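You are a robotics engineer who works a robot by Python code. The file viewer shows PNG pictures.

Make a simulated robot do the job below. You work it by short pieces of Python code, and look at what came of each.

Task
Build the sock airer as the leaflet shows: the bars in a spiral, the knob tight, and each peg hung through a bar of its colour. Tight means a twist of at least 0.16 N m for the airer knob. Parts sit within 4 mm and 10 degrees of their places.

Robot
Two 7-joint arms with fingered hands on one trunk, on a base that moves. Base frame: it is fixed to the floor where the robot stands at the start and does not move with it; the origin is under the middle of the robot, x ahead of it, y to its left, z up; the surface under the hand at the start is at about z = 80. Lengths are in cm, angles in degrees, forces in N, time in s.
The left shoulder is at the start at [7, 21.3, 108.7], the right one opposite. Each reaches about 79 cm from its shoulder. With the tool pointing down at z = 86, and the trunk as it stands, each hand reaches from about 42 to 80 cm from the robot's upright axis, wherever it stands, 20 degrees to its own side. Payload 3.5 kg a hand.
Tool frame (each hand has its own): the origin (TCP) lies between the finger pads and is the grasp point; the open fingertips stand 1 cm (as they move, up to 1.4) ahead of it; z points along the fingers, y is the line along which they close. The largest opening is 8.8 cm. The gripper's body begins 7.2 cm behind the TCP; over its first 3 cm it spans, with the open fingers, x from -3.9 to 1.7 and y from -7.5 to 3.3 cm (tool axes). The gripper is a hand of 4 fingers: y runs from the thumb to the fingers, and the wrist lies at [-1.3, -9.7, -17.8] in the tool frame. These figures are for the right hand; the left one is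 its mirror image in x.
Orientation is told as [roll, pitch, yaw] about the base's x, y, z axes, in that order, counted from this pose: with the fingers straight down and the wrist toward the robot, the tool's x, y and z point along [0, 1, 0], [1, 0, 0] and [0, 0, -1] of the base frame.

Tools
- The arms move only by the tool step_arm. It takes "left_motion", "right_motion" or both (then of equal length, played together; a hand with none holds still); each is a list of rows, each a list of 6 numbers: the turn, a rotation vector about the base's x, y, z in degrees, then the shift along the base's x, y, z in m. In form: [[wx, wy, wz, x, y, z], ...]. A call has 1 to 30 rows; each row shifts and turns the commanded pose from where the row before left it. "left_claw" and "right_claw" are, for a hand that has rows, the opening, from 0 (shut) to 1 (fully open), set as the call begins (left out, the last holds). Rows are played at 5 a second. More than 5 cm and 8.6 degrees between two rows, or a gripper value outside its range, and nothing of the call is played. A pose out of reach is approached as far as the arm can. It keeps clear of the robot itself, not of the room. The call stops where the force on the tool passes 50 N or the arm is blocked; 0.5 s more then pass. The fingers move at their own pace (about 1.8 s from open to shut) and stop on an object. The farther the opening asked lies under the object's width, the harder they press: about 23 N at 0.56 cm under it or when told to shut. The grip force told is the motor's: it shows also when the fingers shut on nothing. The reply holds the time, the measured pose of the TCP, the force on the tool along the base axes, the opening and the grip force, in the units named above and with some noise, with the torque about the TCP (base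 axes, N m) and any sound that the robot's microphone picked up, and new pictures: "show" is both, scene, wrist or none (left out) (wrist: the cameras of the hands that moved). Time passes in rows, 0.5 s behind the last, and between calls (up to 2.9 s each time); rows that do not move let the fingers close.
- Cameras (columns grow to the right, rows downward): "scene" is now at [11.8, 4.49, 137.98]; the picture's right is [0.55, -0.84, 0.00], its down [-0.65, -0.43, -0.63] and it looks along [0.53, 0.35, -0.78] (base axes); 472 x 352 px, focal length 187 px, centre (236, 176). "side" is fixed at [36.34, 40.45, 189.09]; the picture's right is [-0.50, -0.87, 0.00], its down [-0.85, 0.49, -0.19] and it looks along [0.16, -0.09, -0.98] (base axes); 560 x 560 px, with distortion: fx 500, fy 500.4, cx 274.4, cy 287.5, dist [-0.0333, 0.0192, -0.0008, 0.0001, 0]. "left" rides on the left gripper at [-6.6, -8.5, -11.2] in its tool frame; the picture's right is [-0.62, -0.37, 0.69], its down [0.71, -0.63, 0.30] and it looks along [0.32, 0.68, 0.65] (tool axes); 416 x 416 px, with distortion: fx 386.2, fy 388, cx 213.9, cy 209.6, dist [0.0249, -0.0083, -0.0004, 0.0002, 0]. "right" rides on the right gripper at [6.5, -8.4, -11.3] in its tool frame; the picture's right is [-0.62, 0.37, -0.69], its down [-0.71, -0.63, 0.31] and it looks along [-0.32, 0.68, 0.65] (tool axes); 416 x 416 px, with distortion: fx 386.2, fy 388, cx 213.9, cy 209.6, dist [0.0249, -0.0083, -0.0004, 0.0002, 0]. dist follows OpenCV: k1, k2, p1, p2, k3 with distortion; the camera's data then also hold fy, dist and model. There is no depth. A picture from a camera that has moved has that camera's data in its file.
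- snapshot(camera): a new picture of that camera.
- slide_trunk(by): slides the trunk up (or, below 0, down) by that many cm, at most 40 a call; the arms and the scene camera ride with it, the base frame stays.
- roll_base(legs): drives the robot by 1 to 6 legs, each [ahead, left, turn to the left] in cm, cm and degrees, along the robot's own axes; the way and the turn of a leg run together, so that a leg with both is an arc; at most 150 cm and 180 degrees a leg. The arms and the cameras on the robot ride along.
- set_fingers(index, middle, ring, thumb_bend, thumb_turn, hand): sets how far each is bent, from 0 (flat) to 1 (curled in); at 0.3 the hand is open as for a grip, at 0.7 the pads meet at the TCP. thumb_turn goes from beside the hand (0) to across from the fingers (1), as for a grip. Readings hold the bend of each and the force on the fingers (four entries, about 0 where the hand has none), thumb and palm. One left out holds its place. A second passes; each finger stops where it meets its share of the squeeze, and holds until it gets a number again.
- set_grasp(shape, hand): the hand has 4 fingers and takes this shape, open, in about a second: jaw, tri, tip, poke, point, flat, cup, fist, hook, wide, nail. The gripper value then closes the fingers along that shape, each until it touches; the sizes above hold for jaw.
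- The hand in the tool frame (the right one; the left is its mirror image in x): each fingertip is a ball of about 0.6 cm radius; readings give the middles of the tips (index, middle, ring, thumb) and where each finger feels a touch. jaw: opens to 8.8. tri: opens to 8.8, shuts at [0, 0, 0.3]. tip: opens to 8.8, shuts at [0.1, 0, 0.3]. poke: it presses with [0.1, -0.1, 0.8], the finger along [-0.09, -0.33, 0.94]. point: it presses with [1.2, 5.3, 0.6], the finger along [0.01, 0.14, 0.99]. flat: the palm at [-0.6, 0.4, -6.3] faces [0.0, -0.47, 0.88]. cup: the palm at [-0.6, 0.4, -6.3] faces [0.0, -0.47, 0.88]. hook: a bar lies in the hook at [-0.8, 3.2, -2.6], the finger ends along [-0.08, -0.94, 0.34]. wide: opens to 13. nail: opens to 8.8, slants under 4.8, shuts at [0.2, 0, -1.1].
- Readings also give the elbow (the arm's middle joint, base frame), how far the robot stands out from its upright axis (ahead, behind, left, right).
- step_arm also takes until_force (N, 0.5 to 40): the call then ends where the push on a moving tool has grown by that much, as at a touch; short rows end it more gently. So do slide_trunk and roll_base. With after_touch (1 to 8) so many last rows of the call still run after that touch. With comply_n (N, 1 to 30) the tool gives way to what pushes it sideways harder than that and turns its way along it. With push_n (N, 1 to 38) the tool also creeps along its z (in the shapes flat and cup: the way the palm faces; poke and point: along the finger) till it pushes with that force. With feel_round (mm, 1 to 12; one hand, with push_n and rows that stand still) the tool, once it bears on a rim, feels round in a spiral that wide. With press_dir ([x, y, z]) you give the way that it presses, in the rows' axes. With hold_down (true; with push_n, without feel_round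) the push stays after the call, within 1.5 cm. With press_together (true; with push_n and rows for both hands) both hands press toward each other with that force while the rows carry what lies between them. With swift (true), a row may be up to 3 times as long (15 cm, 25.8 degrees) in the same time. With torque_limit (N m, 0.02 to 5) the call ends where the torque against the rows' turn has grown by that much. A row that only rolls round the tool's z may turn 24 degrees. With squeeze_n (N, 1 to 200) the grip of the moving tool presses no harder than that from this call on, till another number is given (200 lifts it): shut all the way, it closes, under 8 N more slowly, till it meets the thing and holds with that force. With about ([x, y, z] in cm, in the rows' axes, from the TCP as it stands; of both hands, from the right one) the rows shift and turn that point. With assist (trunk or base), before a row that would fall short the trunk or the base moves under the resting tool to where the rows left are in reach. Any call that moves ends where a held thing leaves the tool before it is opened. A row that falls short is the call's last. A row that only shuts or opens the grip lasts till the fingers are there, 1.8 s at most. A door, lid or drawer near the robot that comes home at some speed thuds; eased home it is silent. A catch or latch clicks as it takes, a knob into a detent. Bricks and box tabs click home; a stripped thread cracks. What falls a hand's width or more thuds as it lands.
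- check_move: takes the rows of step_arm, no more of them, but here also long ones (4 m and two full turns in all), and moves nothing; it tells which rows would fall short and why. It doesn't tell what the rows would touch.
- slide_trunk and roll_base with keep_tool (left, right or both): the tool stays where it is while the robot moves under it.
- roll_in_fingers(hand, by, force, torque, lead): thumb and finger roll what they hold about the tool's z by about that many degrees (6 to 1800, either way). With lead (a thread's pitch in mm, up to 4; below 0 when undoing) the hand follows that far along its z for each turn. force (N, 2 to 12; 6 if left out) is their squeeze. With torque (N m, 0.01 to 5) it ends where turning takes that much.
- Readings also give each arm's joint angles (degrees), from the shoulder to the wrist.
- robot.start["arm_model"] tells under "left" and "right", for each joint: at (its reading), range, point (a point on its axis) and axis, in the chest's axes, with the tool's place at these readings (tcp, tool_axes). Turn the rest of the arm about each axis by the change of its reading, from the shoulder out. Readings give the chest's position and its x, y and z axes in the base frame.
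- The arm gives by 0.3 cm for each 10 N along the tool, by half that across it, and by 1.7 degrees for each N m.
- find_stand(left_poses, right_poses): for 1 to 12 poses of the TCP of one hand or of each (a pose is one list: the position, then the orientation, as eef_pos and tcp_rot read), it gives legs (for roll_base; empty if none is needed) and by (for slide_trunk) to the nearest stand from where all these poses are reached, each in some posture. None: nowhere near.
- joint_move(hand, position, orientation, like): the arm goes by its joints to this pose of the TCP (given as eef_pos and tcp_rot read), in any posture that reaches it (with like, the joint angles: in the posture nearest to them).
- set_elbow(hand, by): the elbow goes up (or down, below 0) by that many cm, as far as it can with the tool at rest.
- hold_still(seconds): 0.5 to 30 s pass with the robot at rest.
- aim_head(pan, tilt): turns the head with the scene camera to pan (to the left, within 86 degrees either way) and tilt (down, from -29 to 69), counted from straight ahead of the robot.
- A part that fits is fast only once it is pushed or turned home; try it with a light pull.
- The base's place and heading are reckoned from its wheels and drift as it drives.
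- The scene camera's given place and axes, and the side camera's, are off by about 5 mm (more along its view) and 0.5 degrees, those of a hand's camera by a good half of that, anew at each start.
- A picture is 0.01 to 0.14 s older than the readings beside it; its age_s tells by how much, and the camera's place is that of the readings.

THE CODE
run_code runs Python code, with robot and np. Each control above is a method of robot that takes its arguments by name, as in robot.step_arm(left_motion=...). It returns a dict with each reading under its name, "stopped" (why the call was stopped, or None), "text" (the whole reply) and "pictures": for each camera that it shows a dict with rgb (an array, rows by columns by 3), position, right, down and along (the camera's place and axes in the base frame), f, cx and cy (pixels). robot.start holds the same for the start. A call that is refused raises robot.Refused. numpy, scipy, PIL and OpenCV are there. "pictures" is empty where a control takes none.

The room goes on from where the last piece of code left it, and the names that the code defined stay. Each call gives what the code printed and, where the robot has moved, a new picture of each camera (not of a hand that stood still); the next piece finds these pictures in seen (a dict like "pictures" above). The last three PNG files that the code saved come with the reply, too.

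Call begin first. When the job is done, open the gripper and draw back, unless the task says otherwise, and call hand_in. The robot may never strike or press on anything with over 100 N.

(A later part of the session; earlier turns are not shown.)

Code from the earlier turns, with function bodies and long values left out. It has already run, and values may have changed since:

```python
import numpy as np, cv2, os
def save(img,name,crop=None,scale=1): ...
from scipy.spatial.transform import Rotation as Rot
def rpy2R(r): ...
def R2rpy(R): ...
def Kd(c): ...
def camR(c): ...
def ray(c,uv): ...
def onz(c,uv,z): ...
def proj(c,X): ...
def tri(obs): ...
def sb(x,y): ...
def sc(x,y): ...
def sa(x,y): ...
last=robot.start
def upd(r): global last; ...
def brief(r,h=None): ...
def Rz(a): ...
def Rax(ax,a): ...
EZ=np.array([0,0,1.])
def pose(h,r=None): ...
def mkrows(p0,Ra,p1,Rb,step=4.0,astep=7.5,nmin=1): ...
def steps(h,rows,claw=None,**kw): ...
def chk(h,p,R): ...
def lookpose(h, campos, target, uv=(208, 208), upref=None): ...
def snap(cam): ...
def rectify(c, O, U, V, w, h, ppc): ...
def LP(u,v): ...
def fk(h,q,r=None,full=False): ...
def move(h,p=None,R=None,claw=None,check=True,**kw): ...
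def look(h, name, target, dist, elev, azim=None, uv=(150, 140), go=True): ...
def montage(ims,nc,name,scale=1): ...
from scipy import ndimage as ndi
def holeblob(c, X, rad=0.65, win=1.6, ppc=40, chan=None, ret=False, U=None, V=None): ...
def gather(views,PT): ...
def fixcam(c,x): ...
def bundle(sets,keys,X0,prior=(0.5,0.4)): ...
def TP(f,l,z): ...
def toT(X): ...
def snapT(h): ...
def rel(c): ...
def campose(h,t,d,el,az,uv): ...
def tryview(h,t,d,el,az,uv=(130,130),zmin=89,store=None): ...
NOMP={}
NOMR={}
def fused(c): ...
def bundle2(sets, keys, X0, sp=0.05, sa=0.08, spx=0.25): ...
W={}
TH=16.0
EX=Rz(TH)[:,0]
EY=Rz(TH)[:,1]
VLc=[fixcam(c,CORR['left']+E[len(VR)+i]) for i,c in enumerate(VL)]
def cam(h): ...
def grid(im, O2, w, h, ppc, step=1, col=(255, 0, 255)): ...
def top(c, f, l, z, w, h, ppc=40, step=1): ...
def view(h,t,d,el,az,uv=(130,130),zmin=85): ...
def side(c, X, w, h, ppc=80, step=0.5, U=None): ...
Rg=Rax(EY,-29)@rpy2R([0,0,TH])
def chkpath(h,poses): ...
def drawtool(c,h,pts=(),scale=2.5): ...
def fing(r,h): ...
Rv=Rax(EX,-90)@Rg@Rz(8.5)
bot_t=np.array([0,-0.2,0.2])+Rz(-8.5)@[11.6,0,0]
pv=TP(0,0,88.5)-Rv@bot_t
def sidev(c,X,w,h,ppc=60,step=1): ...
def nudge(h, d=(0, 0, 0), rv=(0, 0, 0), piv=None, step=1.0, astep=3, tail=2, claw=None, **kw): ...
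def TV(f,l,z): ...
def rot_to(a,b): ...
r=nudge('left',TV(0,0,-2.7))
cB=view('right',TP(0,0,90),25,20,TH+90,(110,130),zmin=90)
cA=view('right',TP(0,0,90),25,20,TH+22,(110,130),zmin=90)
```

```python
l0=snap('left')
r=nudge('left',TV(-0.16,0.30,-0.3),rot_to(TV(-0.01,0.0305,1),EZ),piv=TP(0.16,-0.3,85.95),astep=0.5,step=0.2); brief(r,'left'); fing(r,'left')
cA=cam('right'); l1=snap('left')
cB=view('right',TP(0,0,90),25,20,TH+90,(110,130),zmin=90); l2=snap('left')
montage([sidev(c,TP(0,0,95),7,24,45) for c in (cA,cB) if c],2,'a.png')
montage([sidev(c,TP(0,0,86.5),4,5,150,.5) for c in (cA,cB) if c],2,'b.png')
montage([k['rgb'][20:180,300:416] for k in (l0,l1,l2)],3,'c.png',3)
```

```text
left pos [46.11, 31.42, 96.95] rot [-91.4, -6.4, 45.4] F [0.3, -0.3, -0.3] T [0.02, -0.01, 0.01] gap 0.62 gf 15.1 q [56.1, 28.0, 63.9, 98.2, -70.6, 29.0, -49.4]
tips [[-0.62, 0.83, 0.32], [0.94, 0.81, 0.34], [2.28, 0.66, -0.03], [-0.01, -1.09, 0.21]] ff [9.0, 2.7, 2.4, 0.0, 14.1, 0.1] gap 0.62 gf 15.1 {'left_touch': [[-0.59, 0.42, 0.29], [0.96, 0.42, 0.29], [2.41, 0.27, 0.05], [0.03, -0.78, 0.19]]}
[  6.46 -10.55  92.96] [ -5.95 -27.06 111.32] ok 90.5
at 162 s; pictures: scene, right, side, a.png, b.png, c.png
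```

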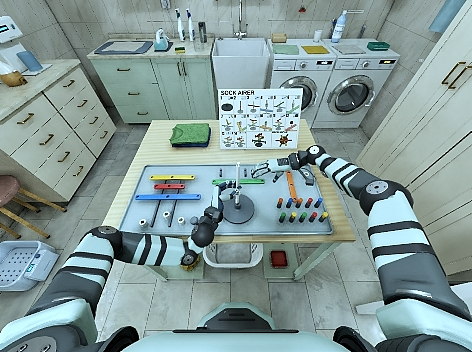

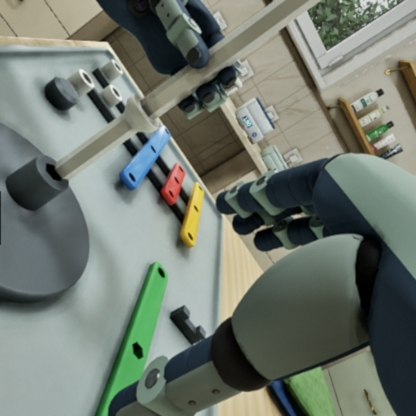

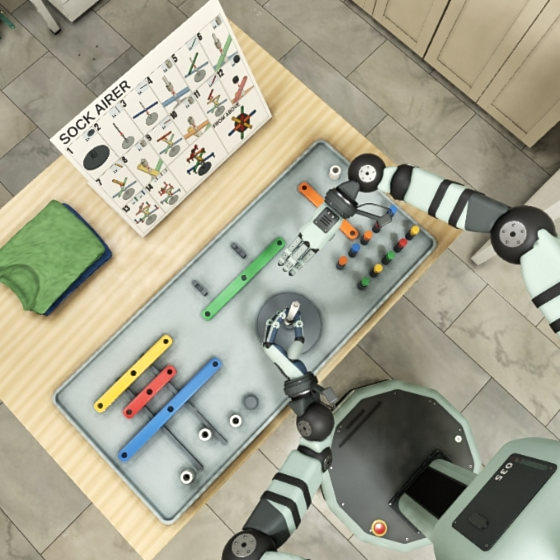

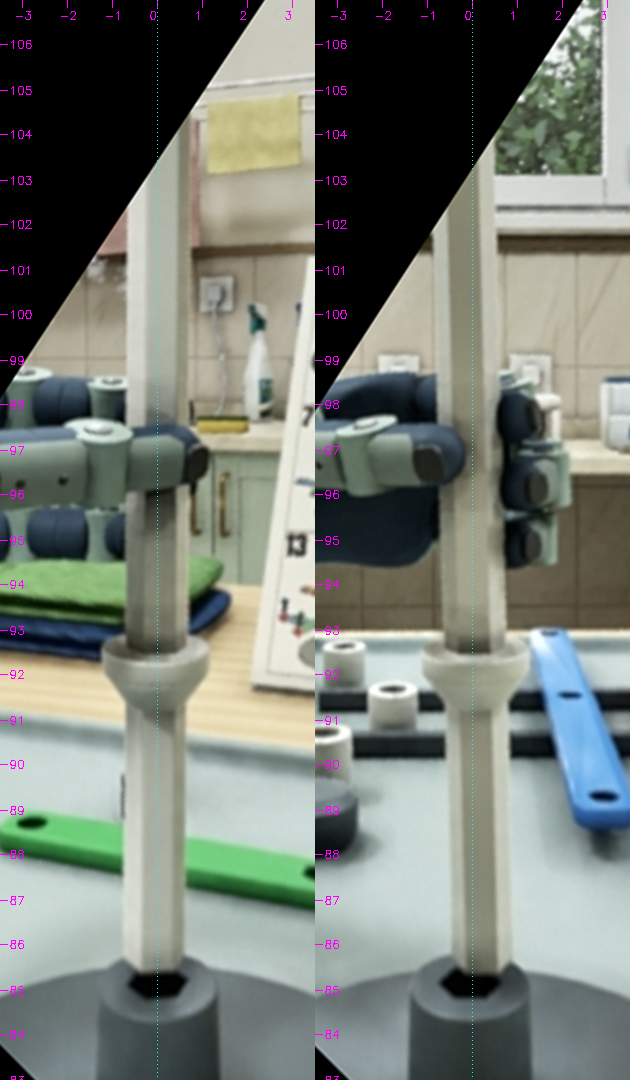

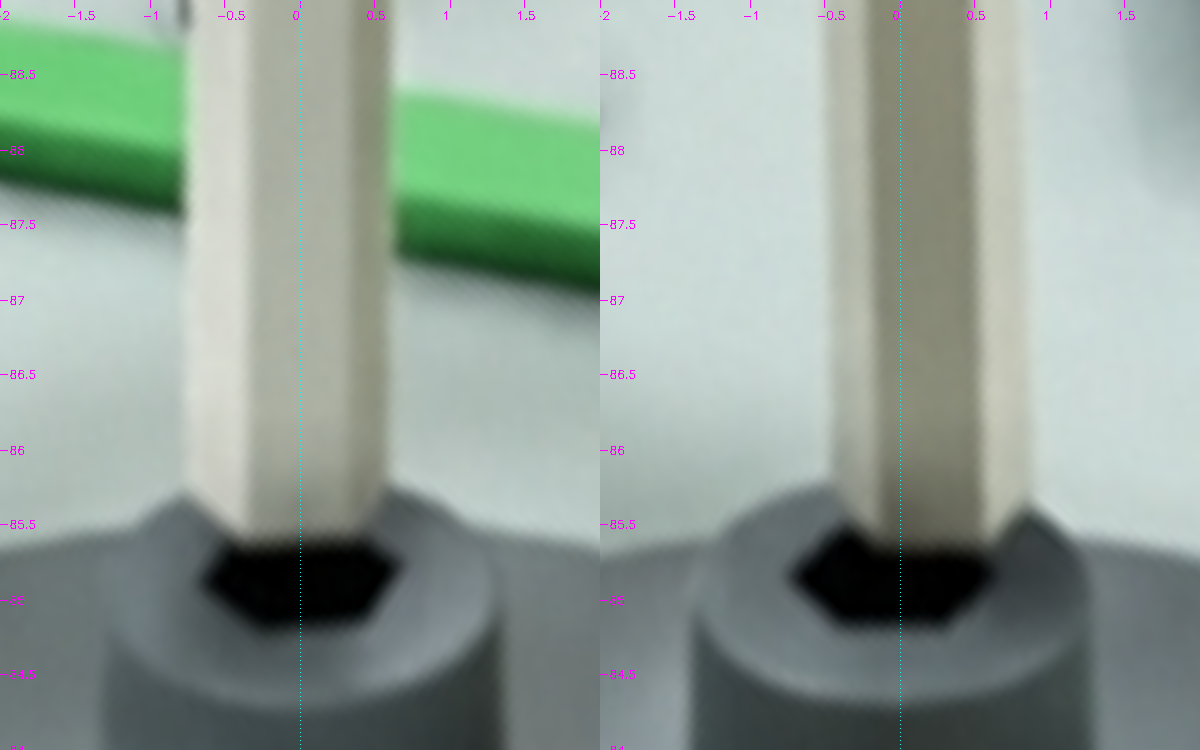

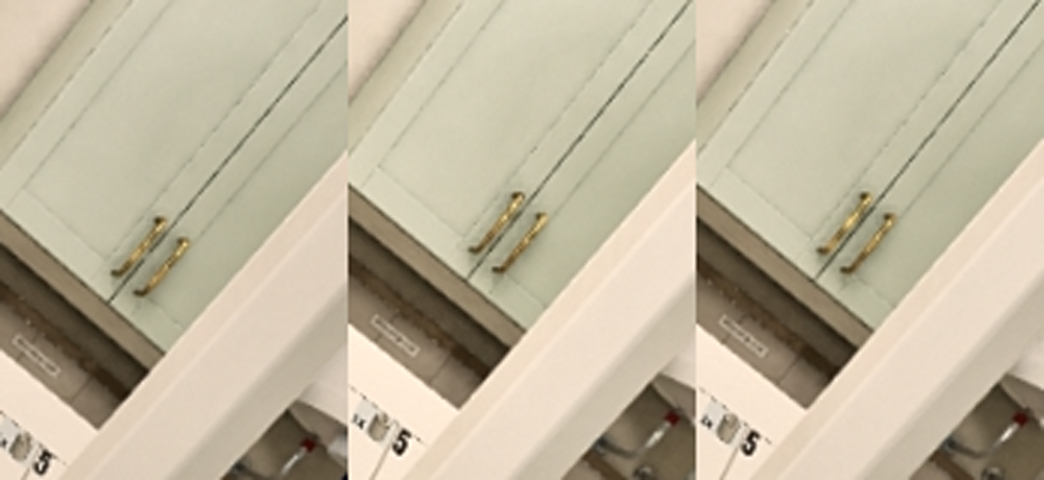

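```python
def profile(c,X,h=0.8,w=5,ppc=50):
    X=np.array(X,float); d=X-c['position']; d[2]=0; d/=np.linalg.norm(d); U=np.cross(d,EZ)
    im=rectify(c,X,U,EZ,w,h,ppc).astype(float).mean(0); return (np.arange(len(im))+.5)/ppc-w/2,im,U
def edges(c,X,wid,tol=0.12,h=0.8,rng=1.0):
    # centre of a vertical band of about this width
    x,im,U=profile(c,X,h); g=np.linalg.norm(np.gradient(ndi.gaussian_filter1d(im,1.5,axis=0),axis=0),axis=1)
    best=None
    for i in range(len(x)):
        for j in range(i,len(x)):
            if abs(x[j]-x[i]-wid)<tol and abs(x[i]+x[j])/2<rng:
                s=np.sqrt(g[i]*g[j])
                if best is None or s>best[0]: best=(s,(x[i]+x[j])/2,x[j]-x[i])
    return best[1],best[2],best[0]
for i in range(6):
    r=upd(robot.hold_still(seconds=1)); c=cam('right')
    print(np.array(edges(c,TP(0,0,86.5),0.68)),np.array(edges(c,TP(0,0,100.5),0.68)),r['left_finger forces'],r['left_fingertips'][2])
```

```text
[ 0.18  0.7  14.39] [-0.16  0.7  17.31] [9.0, 2.7, 2.4, 0.0, 14.0, 0.0] [2.28, 0.66, -0.03]
[ 0.18  0.7  14.87] [-0.17  0.72 18.25] [8.9, 2.7, 2.4, 0.0, 13.9, 0.0] [2.28, 0.66, -0.03]
[ 0.18  0.7  14.4 ] [-0.16  0.7  17.58] [8.9, 2.7, 2.4, 0.0, 14.0, 0.0] [2.28, 0.66, -0.03]
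[ 0.06  0.7  14.05] [-0.09  0.72 17.64] [8.5, 3.6, 1.1, 0.1, 13.0, 0.1] [2.26, 0.73, -0.01]
[ 0.07  0.72 14.46] [-0.1   0.7  18.47] [8.4, 3.6, 0.9, 0.0, 13.0, 0.0] [2.26, 0.73, -0.01]
[ 0.07  0.72 14.66] [-0.1   0.7  18.43] [8.4, 3.7, 1.0, 0.0, 13.0, 0.1] [2.26, 0.73, -0.01]
at 168 s; pictures: scene, side
```

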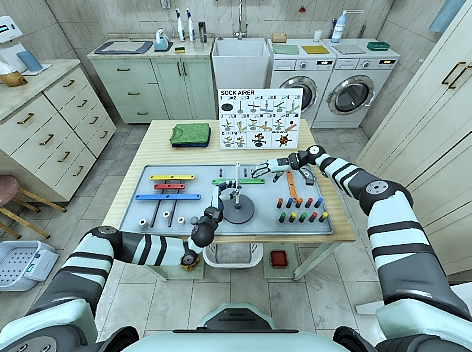

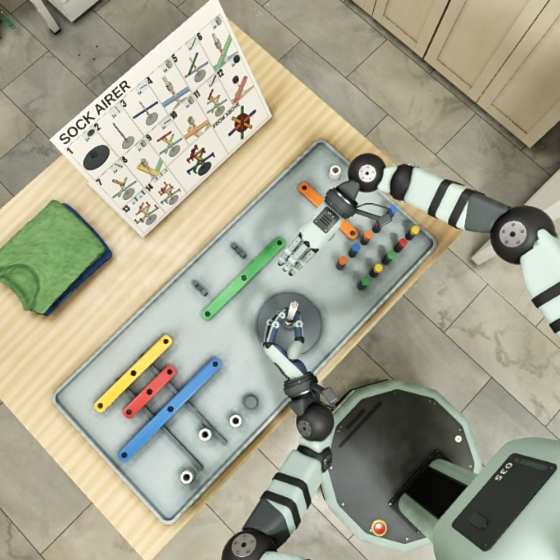

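```python
r=nudge('left',TV(-0.12,-0.13,0),step=0.1); c=cam('right'); print(np.array(edges(c,TP(0,0,86.5),0.68)),r['left_finger forces']); z0=pose('left')[0][2]
r=nudge('left',TV(0,0,-1.2),step=0.1,until_force=1.5,tail=0); brief(r,'left'); fing(r,'left'); print(z0-pose('left')[0][2])
c2=cam('right')
montage([sidev(k,TP(0,0,86.5),4,5,150,.5) for k in (c,c2)],2,'b.png')
```

```text
[-0.01  0.72 14.74] [8.4, 3.6, 1.1, 0.0, 13.1, 0.0]
left pos [45.95, 31.19, 95.79] rot [-91.4, -6.4, 45.4] F [-0.7, -0.6, -0.6] T [0.02, -0.01, -0.02] gap 0.6 gf 15.0 q [55.4, 27.4, 63.6, 97.1, -71.1, 28.5, -49.2]
tips [[-0.41, 0.76, 0.35], [0.87, 0.72, 0.36], [2.26, 0.73, -0.01], [-0.01, -1.09, 0.21]] ff [8.5, 3.5, 1.0, 0.0, 13.1, 0.0] gap 0.6 gf 15.0 {'left_touch': [[-0.49, 0.55, 0.32], [0.93, 0.46, 0.33], [2.19, 0.07, 0.01], [0.0, -0.74, 0.18]]}
1.259999999999991
at 172 s; pictures: scene, left, side, b.png
```

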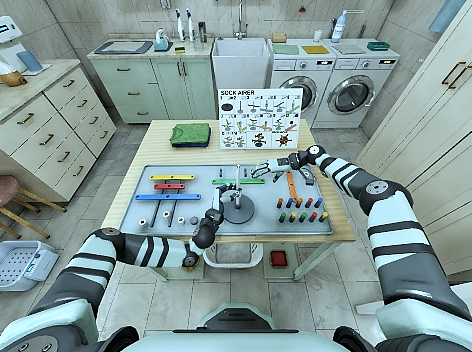

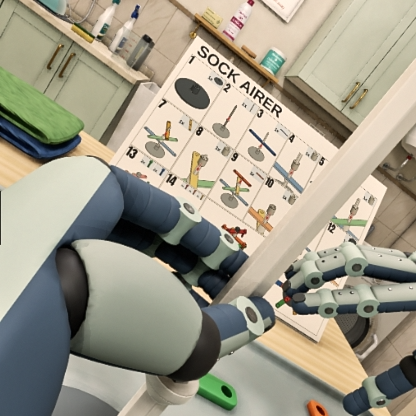

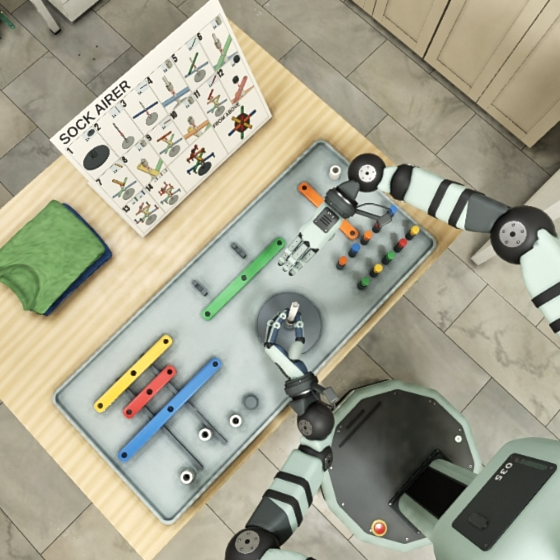

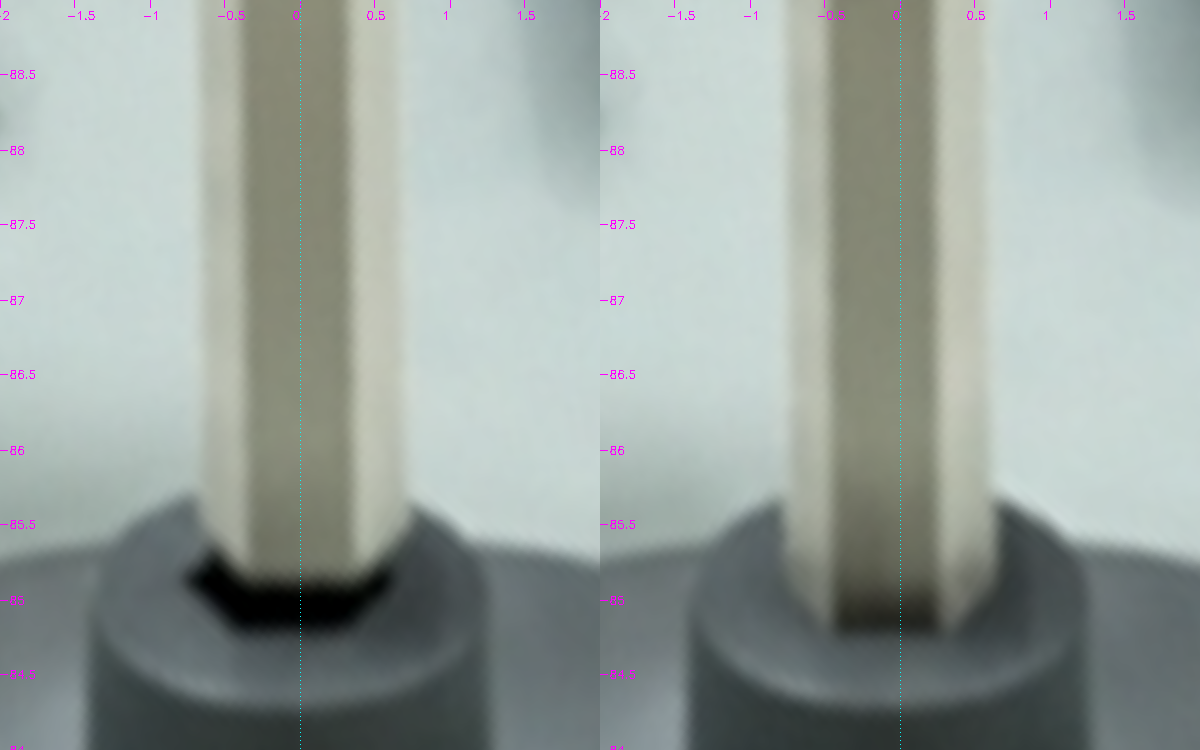

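```python
r=nudge('left',TV(0,0,-4.0),step=0.15,until_force=4,tail=0); brief(r,'left'); fing(r,'left'); print(z0-pose('left')[0][2]); print(r['text'][:300])
c2=cam('right')
save(sidev(c2,TP(0,0,91),7,18,55),'a.png')
```

```text
left pos [46.01, 31.37, 93.68] rot [-91.4, -6.4, 45.4] F [-0.1, 0.9, 0.5] T [0.01, 0.0, 0.04] gap 0.6 gf 14.3 q [53.2, 25.7, 62.9, 91.8, -71.5, 26.6, -46.6]
STOPPED stopped in row 18 (left hand): the force on the tool changed by as much as was asked; the commanded pose now lies on the row's line, as far along as the tool got
tips [[-0.41, 0.76, 0.35], [0.87, 0.72, 0.36], [2.26, 0.73, -0.01], [-0.15, -1.13, 0.09]] ff [8.9, 3.8, 1.1, 0.0, 13.4, 0.0] gap 0.6 gf 14.3 {'left_touch': [[-0.49, 0.54, 0.3], [0.82, 0.43, 0.42], [2.24, 0.22, 0.01], [-0.01, -0.75, 0.17]], 'heard': 'snap'}
3.3699999999999903
clock: 175.8
left_eef_pos: [46.01, 31.37, 93.68]
left_tcp_rot: [-91.4, -6.4, 45.4]
left_force: [-0.1, 0.9, 0.5]
left_ft_torque: [0.01, 0.0, 0.04]
left_finger_gap: 0.6
left_gripper_force: 14.3
left_shape: jaw
left_bend: [0.67, 0.68, 0.69, 0.65, 1.0]
left_finger forces: [8.9, 3.8, 1.1, 0.0, 13.4, 0.0]
at 176 s; pictures: scene, left, side, a.png
```

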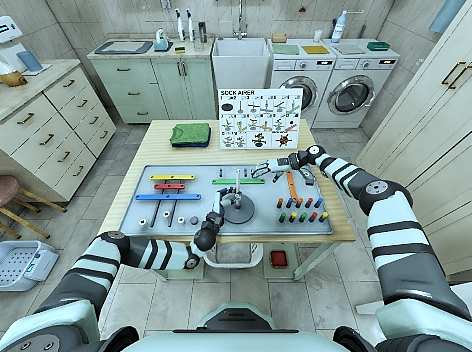

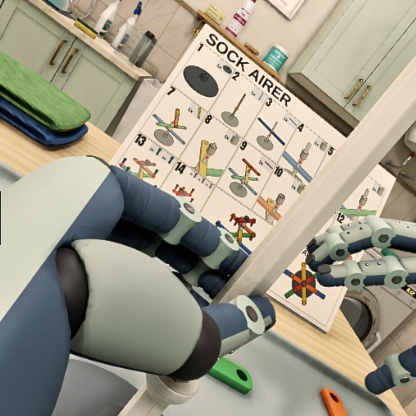

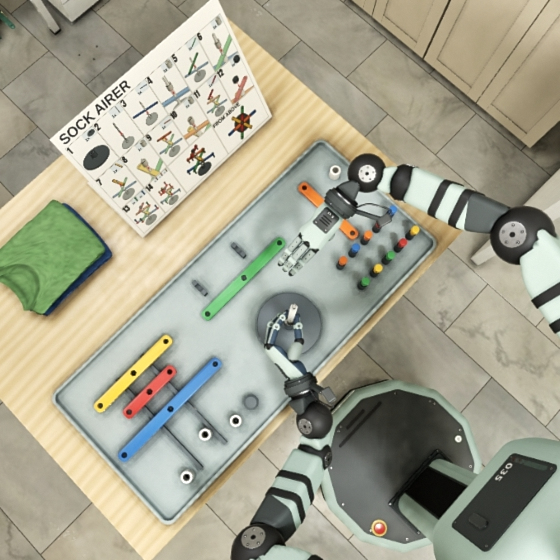

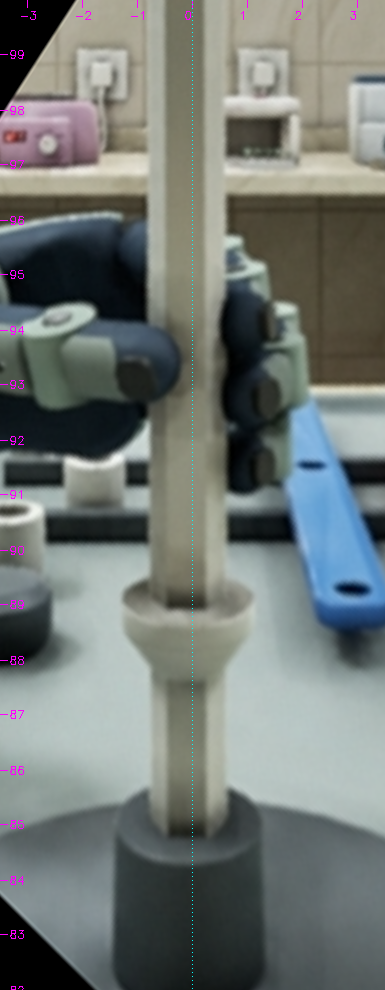

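```python
z1=pose('left')[0][2]
r=nudge('left',TV(0,0,-0.5),step=0.05,until_force=6,tail=0); brief(r,'left'); fing(r,'left'); print(z1-pose('left')[0][2])
r=upd(robot.hold_still(seconds=1)); print(r['left_mean force']); c1=cam('right')
for i in range(4):
    r=nudge('left',TV(0,0,0.06),tail=4); print(r['left_eef_pos'],r['left_mean force'],r.get('heard'))
    if r['left_mean force'][2]<-1.5: break
c2=cam('right')
montage([sidev(k,TP(0,0,87),5,9,90,.5) for k in (c1,c2)],2,'a.png')
```

```text
left pos [46.0, 31.41, 93.68] rot [-91.4, -6.2, 45.3] F [0.3, 0.7, 2.6] T [0.04, -0.01, 0.01] gap 0.55 gf 14.8 q [53.3, 25.8, 62.8, 92.0, -71.5, 26.8, -46.5]
STOPPED stopped in row 10 (left hand): the force on the tool changed by as much as was asked; the commanded pose now lies on the row's line, as far along as the tool got
tips [[-0.41, 0.93, 0.31], [0.87, 0.72, 0.36], [2.43, 0.68, 0.03], [0.0, -1.12, 0.18]] ff [8.8, 3.6, 1.3, 0.0, 13.0, 0.0] gap 0.55 gf 14.8 {'left_touch': [[-0.45, 0.47, 0.29], [0.76, 0.45, 0.3], [2.3, 0.18, -0.02], [0.07, -0.74, 0.25]]}
0.0
[-0.25, 1.02, 2.37]
[46.01, 31.4, 93.69] [-0.11, 0.92, 2.56] None
[46.01, 31.38, 93.73] [-0.32, 0.96, 0.88] None
[46.02, 31.4, 93.79] [1.17, 2.48, 0.39] None
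[46.04, 31.4, 93.8] [0.01, 2.5, 0.08] None
at 184 s; pictures: scene, side, a.png
```

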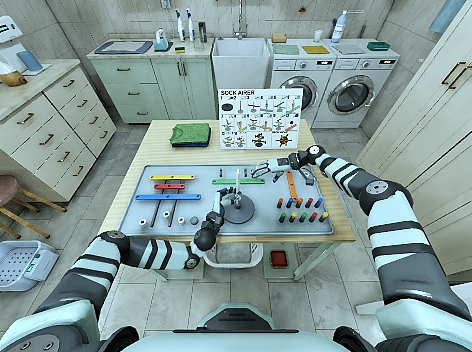

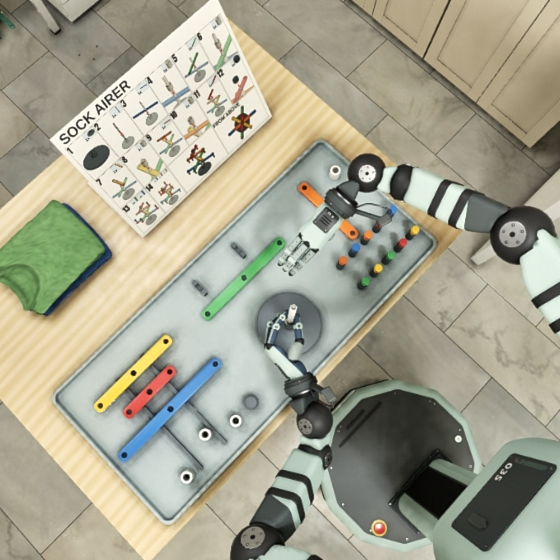

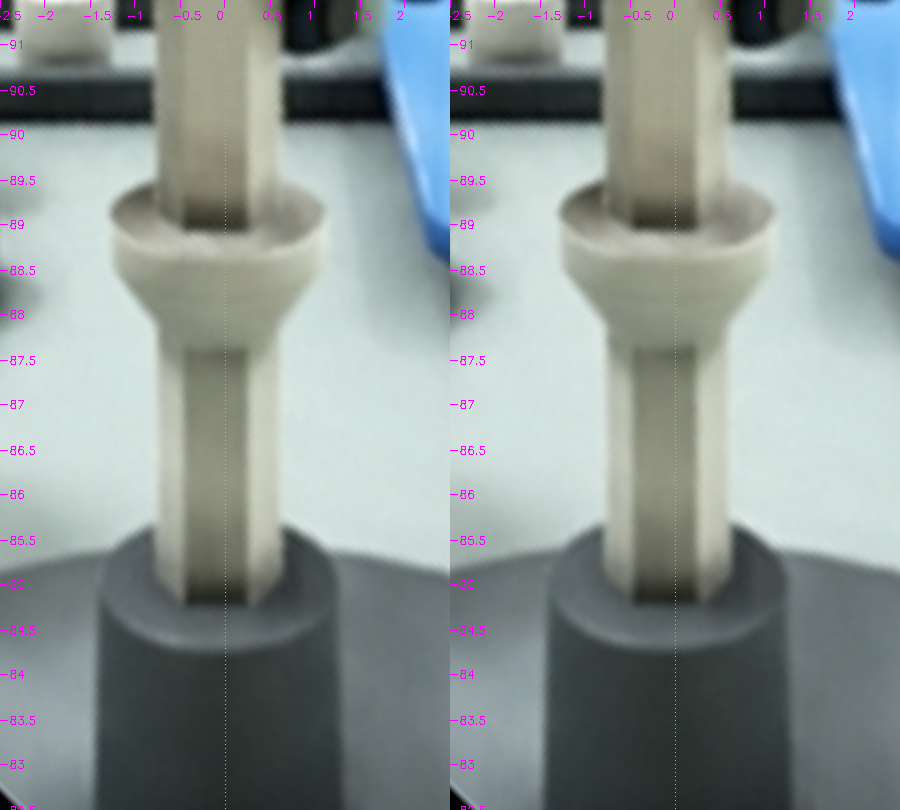

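```python
for i in range(6):
    r=nudge('left',TV(0,0,0.05),tail=3); print(r['left_eef_pos'],r['left_mean force'],r.get('heard'))
    if r['left_mean force'][2]<-1.6: break
c3=cam('right')
r=nudge('left',TV(0,0,-0.05*(i+1)-0.05),tail=2); print(r['left_mean force'])
r=steps('left',[[0]*6]*3,claw=0.45); fing(r,'left')
p,R=pose('left'); r=move('left',p-R[:,2]*6+EZ*1,step=1.5); brief(r,'left')
c4=cam('right')
montage([sidev(k,TP(0,0,87),5,9,90,.5) for k in (c2,c3,c4)],3,'a.png')
```

```text
[46.0, 31.41, 93.81] [0.87, 3.52, -1.96] None
[-0.01, 2.98, -0.4]
tips [[-0.48, 2.63, 0.43], [1.04, 2.57, 0.38], [2.39, 2.74, -0.01], [-0.02, -2.75, 0.33]] ff [0.1, 0.0, 0.0, 0.0, 0.0, 0.0] gap 3.93 gf 0.0 {}
left pos [41.64, 35.4, 94.54] rot [-91.3, -6.2, 45.4] F [0.1, 0.3, 0.4] T [-0.02, -0.01, -0.03] gap 3.93 gf 0.1 q [49.9, 37.1, 64.9, 103.9, -72.3, 20.7, -52.2]
at 189 s; pictures: scene, left, side, a.png
```

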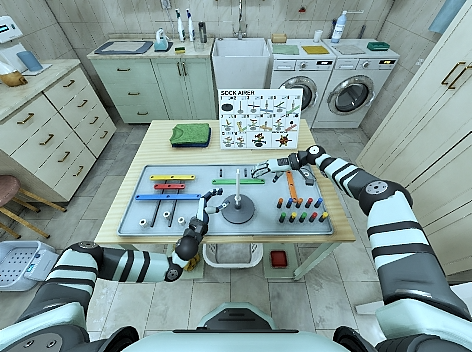

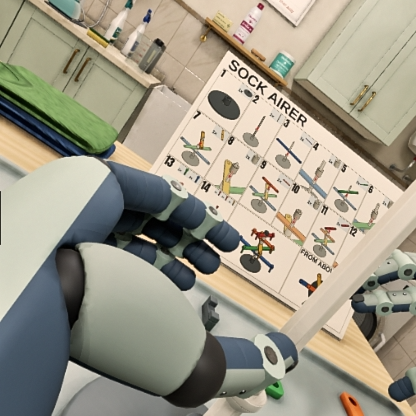

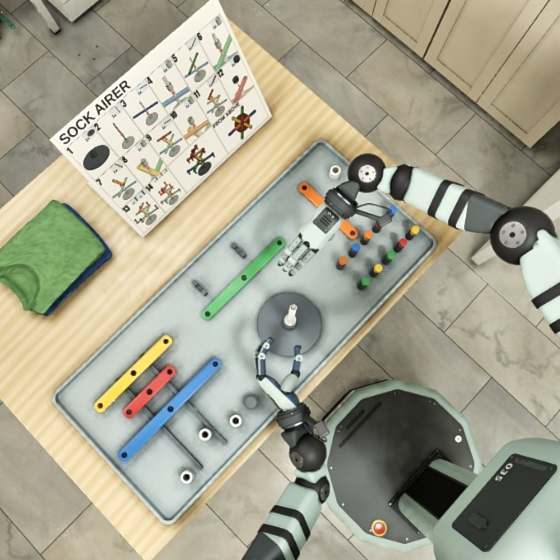

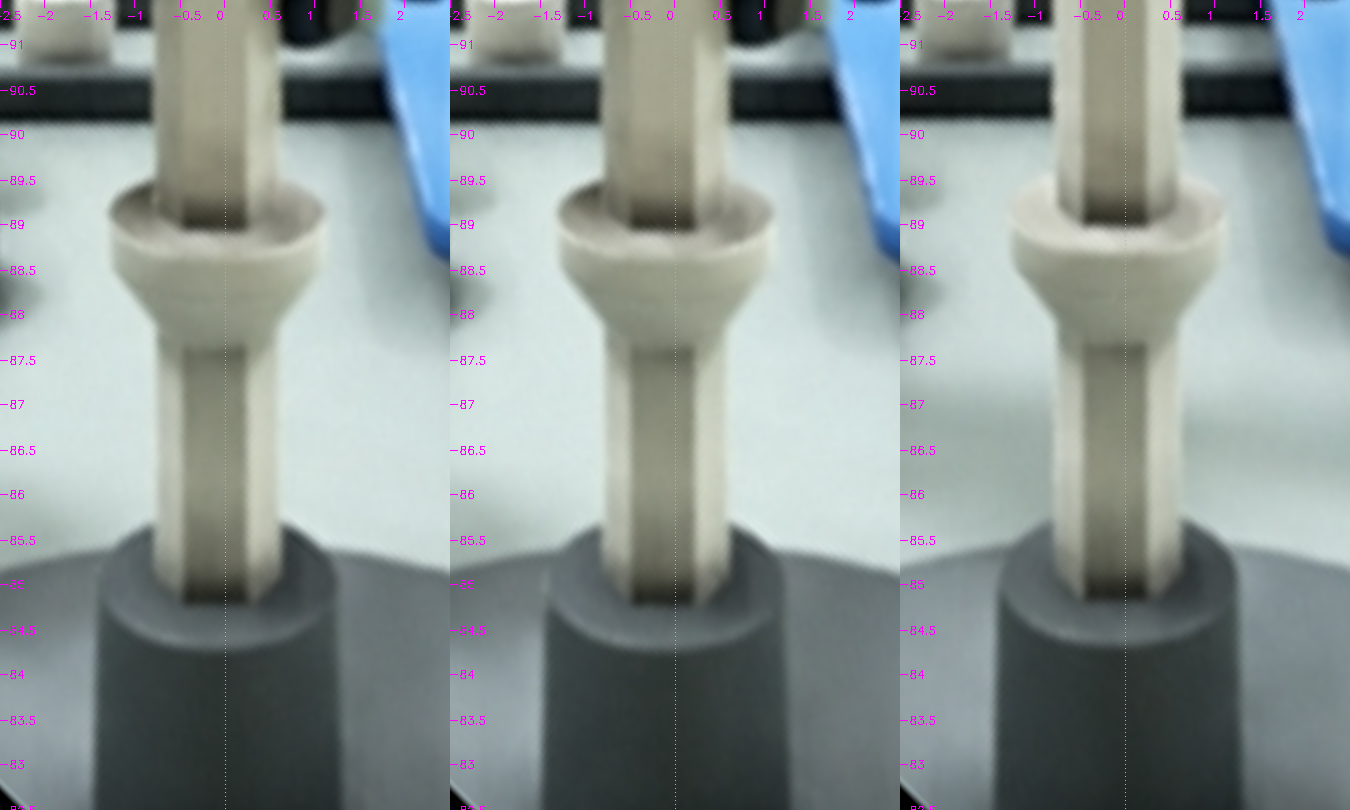

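```python
move('left',TP(-3,20,101))
move('left',TP(0,30,100),[0,0,TH],step=3,astep=6); brief(last,'left'); print(toT(last['left_elbow']))
upd(robot.set_grasp(shape='tri',hand='left'))
ims=[top(c,6,30,81.8,30,28,25) for c in (VLc[2],VLc[4])]
montage(ims,2,'a.png')
```

```text
left pos [37.73, 60.24, 99.87] rot [0.1, 0.1, 16.1] F [-0.6, 0.3, -0.4] T [-0.04, 0.01, 0.03] gap 3.93 gf 0.0 q [111.5, 62.5, 70.5, 110.6, 60.9, 18.2, -45.0]
[-30.34  46.83 125.3 ]
at 195 s; pictures: scene, left, side, a.png
```

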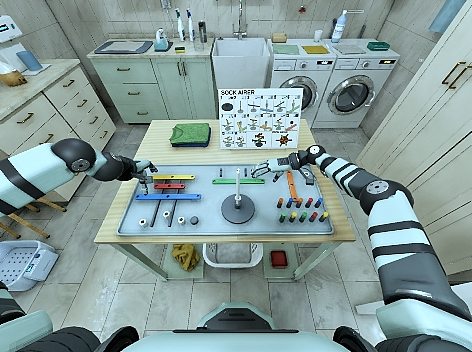

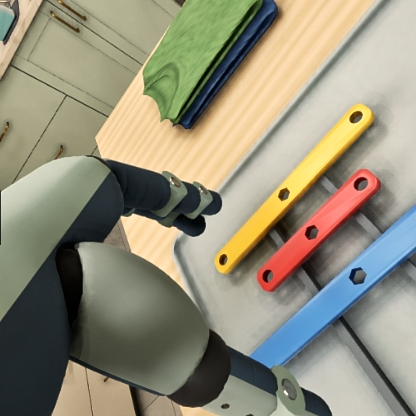

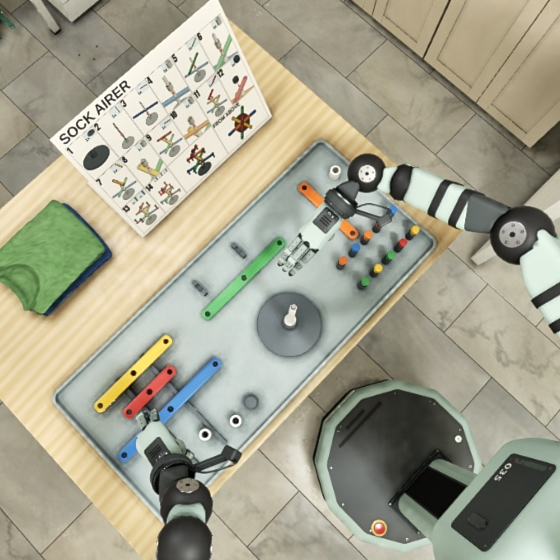

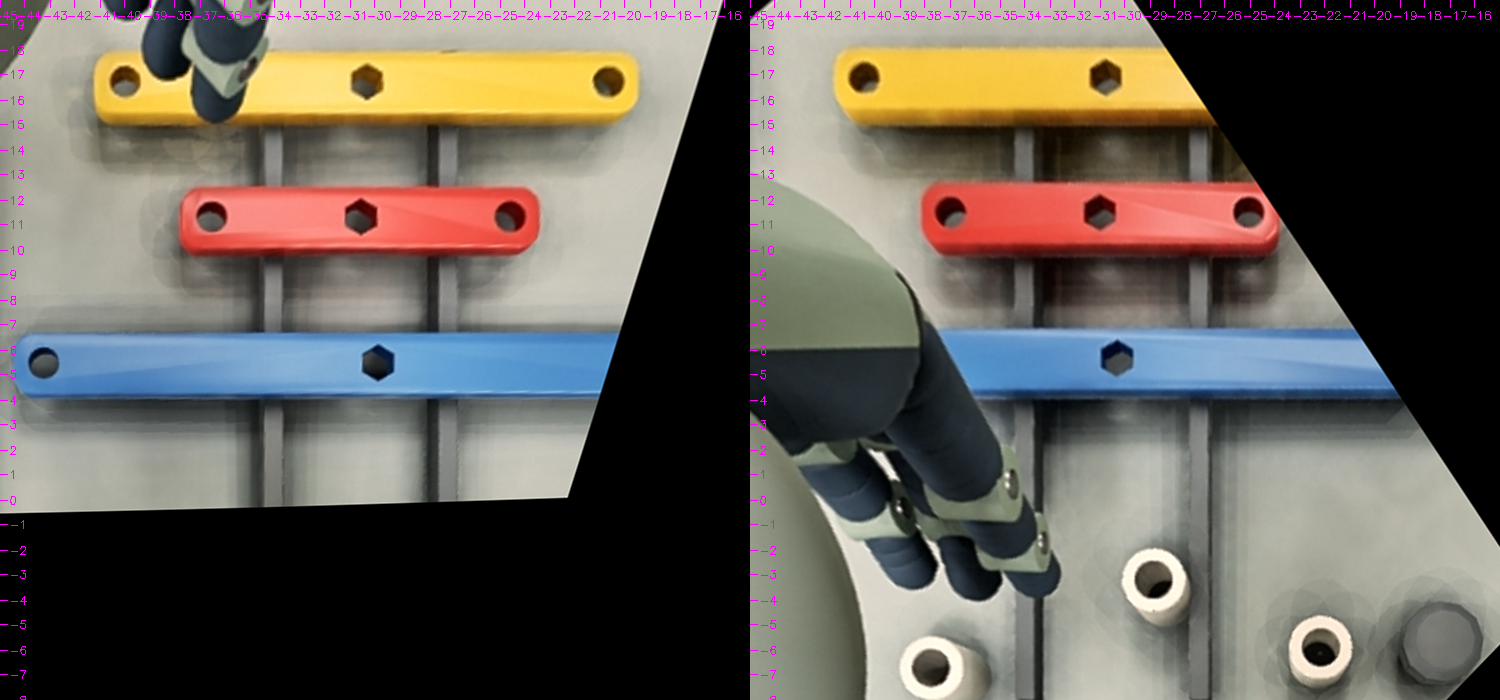

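```python
Rd=rpy2R([0,0,TH])
def settle(h,p,R=None,n=2):
    # small corrections toward a pose, from the mean of the tool's and the camera's readings
    for i in range(n):
        pe,Re=toolest(h); d=np.array(p)-pe
        rv=np.zeros(3) if R is None else Rot.from_matrix(R@Re.T).as_rotvec(degrees=True)
        if np.linalg.norm(d)<0.09 and np.linalg.norm(rv)<0.4: break
        nudge(h,d,rv)
def toolest(h,c=None):
    c=fused(snapT(h)) if c is None else c
    R=camR(c)@NOMR[h].T; return np.array(c['position'])-R@NOMP[h],R
pg=TP(4.92,35.75,82.5)
move('left',pg+EZ*4,Rd,claw=0.41,tail=2); c=cam('left')
o=holeblob(c,W['blC'],0.68); print(toT(o[0]),toT(W['blC']))
r=move('left',pg,Rd,step=0.5,until_force=3,tail=2); brief(r,'left'); settle('left',pg,Rd); print(toT(toolest('left')[0]))
r=steps('left',[[0]*6]*4,claw=0,squeeze_n=15); fing(r,'left'); brief(r,'left')
c0=cam('left')
r=nudge('left',EZ*3,step=0.5); fing(r,'left'); brief(r,'left')
c1=cam('left'); montage([c0['rgb'],c1['rgb']],2,'a.png',1.6)
```

```text
[ 5.15 30.17 82.58] [ 5.21 30.14 82.58]
left pos [40.93, 66.86, 82.43] rot [0.0, 0.0, 16.0] F [1.2, -0.2, -1.1] T [-0.04, 0.0, -0.03] gap 3.48 gf 0.0 q [89.9, 55.7, 58.8, 84.5, 25.9, 15.2, -63.7]
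[ 4.94 35.8  82.54]
tips [[-0.72, 1.58, 0.36], [0.7, 1.65, 0.28], [2.09, -0.54, -5.22], [-0.03, -1.56, 0.17]] ff [6.1, 7.1, 0.1, 0.0, 13.2, 0.0] gap 1.98 gf 15.2 {'left_touch': [[-0.68, 1.17, 0.37], [0.68, 1.25, 0.29], None, [0.0, -1.2, 0.2]]}
left pos [40.84, 66.97, 82.58] rot [-0.1, 0.1, 16.1] F [0.1, 0.2, 0.3] T [0.0, 0.02, -0.01] gap 1.98 gf 15.2 q [90.0, 55.7, 58.7, 84.2, 26.0, 14.9, -63.7]
tips [[-0.72, 1.58, 0.36], [0.7, 1.65, 0.28], [2.17, -0.4, -5.53], [-0.03, -1.56, 0.17]] ff [6.2, 7.2, 0.0, 0.0, 13.3, 0.0] gap 1.99 gf 15.1 {'left_touch': [[-0.7, 1.29, 0.37], [0.76, 1.09, 0.34], None, [-0.03, -1.25, 0.2]]}
left pos [40.96, 66.89, 85.46] rot [-0.1, 0.1, 16.1] F [1.2, -0.1, 0.8] T [0.01, 0.01, 0.0] gap 1.99 gf 15.1 q [94.7, 57.4, 59.0, 87.3, 30.6, 14.7, -62.6]
at 205 s; pictures: scene, left, side, a.png
```

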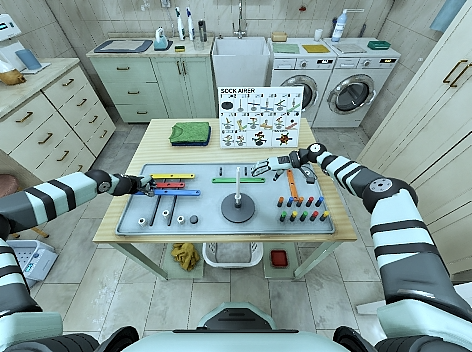

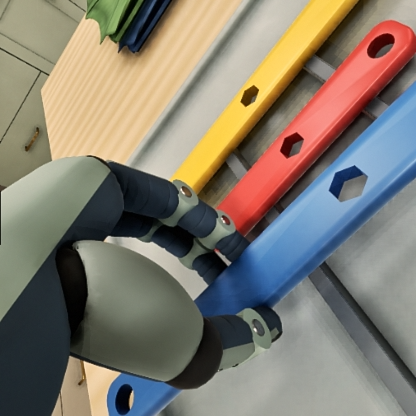

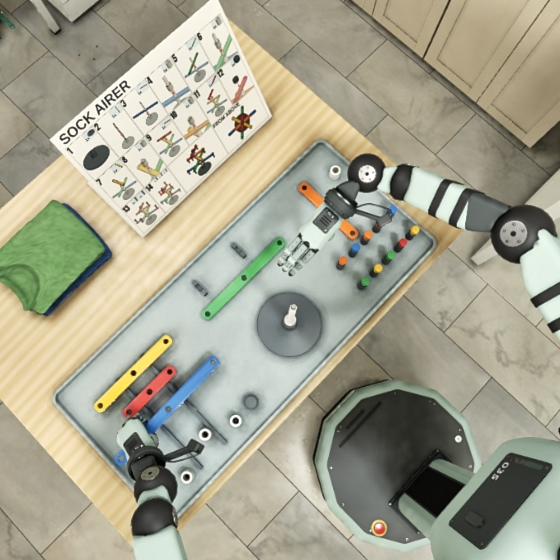

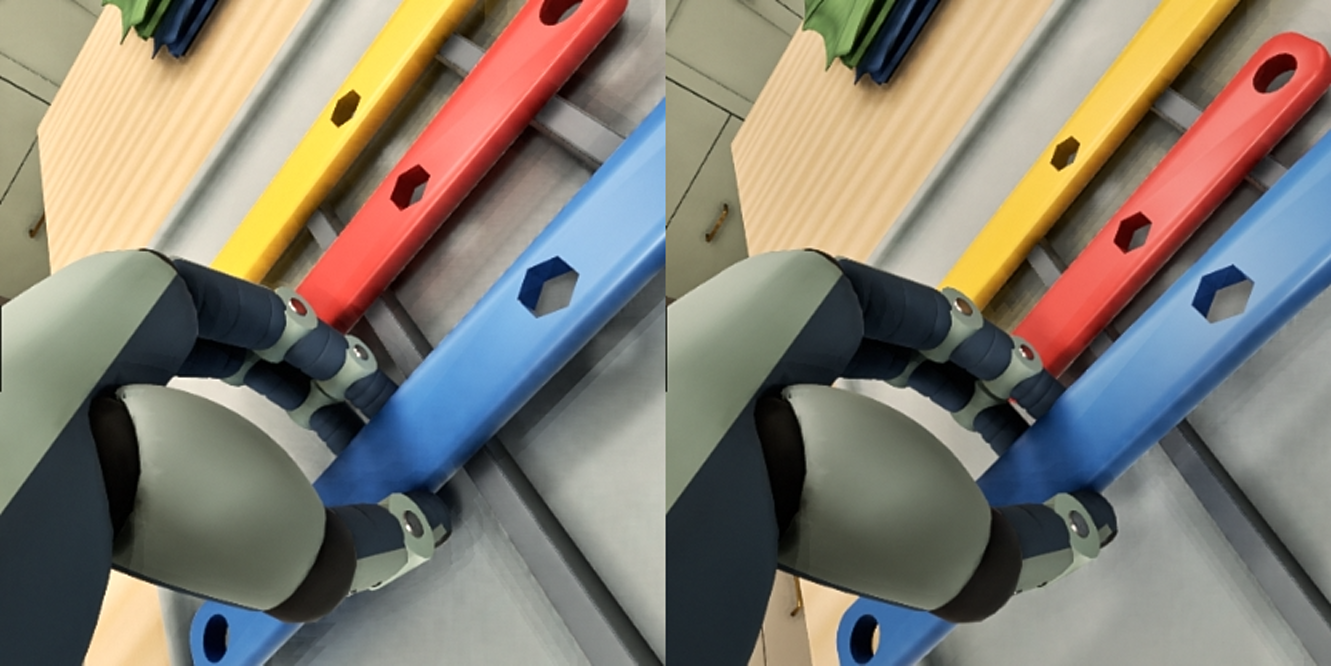

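```python
move('right',TP(-6,-22,104),[0,-15,TH+50])
move('left',TP(4,35,109),Rd,step=2.5)
r=move('left',TP(0,5.6,108.5),Rd,step=2.5,tail=2); brief(r,'left'); fing(r,'left')
cR=view('right',TP(0,0,106),32,28,TH+22,(110,150),zmin=92)
cL=cam('left')
save(cR['rgb'],'a.png',None,2.5); save(cL['rgb'],'b.png',None,2.5)
```

```text
left pos [44.58, 36.6, 108.23] rot [0.0, -0.1, 15.9] F [-0.1, 0.4, 0.5] T [0.04, 0.0, 0.02] gap 1.94 gf 14.8 q [125.7, 16.1, 69.7, 102.3, 70.2, 5.7, -4.1]
tips [[-0.63, 1.58, 0.28], [0.75, 1.49, 0.32], [2.18, -0.3, -5.47], [-0.14, -1.5, 0.14]] ff [6.8, 6.2, 0.0, 0.1, 13.1, 0.1] gap 1.94 gf 14.8 {'left_touch': [[-0.65, 1.29, 0.3], [0.7, 1.21, 0.34], None, [-0.11, -1.13, 0.25]]}
[-12.38 -11.39 114.02] [ -5.12 -20.77  45.39] right hand would fall short: row 3 (row 3: joint 1, 4 at its end (1 is at the shoulder); short by 4.4 cm and 7.0 degrees; the last pose is in reach wi 112.0
Traceback (most recent call last):
  File "code36", line 7, in <module>
    save(cR['rgb'],'a.png',None,2.5); save(cL['rgb'],'b.png',None,2.5)
         ~~^^^^^^^
TypeError: 'NoneType' object is not subscriptable
at 214 s; pictures: scene, right, left, side
```

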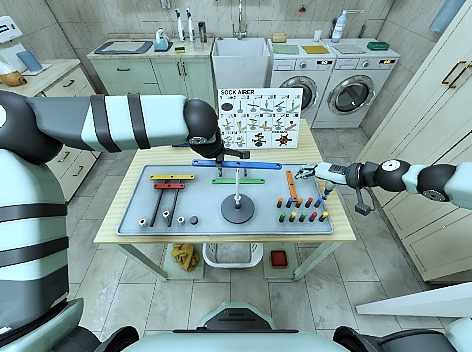

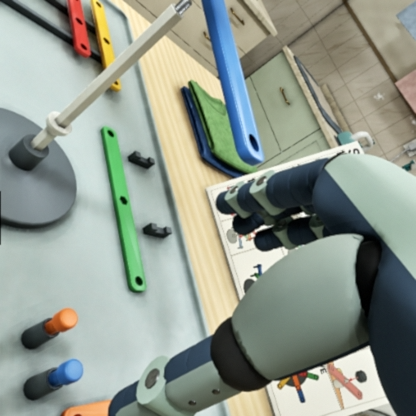

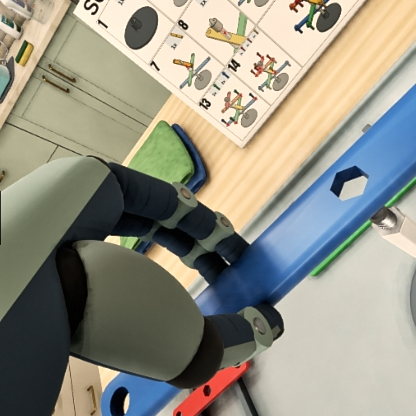

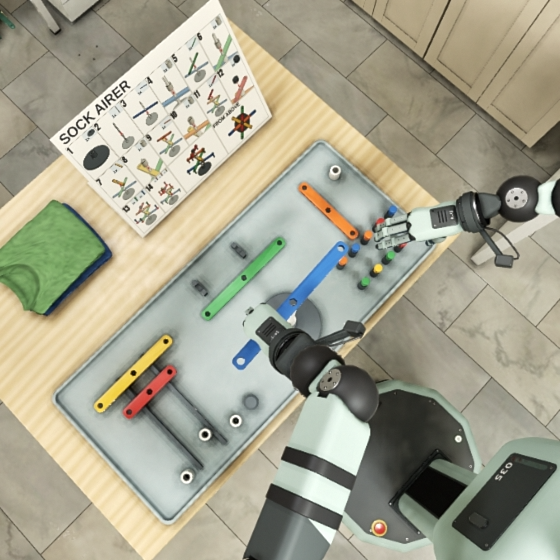

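```python
for a in [(TP(0,-3,107),33,28,TH+60),(TP(0,-3,107),33,28,TH+75),(TP(0,-3,107),33,20,TH+50)]:
    p,R=campose('right',*a,(130,130)); ck=chk('right',p,R); print(toT(p),R2rpy(R),ck['text'][:100],[toT(x) for x in ck['right fingertips at the last pose, as now bent (base frame)']])
move('right',TP(-6,-26,114))
cR=view('right',TP(0,-3,107),33,28,TH+62,(130,130),zmin=110)
cL=cam('left')
save(cR['rgb'],'a.png',None,2.5); save(cL['rgb'],'b.png',None,2.5)
```

```text
[ -3.33 -20.96 114.66] [ -4.71 -16.85  82.5 ] every row is in reach
right fingertips at the last pose, as now bent (base frame): [[48.8, 15.2, 115 [array([ -1.78, -16.21, 115.6 ]), array([ -0.46, -16.69, 115.7 ]), array([  0.71, -17.34, 116.1 ]), array([ -5.17, -25.12, 112.9 ])]
[  1.43 -21.21 114.66] [ -4.71 -16.85  97.5 ] every row is in reach
right fingertips at the last pose, as now bent (base frame): [[52.2, 16.2, 115 [array([  1.77, -16.18, 115.6 ]), array([  3.19, -16.28, 115.7 ]), array([  4.54, -16.67, 116.1 ]), array([  0.81, -25.69, 112.9 ])]
[ -6.99 -20.8  112.15] [ -5.36 -24.83  72.59] every row is in reach
right fingertips at the last pose, as now bent (base frame): [[46.0, 14.1, 113 [array([ -4.77, -16.49, 113.8 ]), array([ -3.54, -17.26, 113.9 ]), array([ -2.52, -18.07, 114.2 ]), array([ -9.41, -24.32, 109.8 ])]
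[ -2.7  -21.07 114.66] [ -4.71 -16.85  84.5 ] ok 113.2
at 217 s; pictures: scene, right, side, a.png, b.png
```

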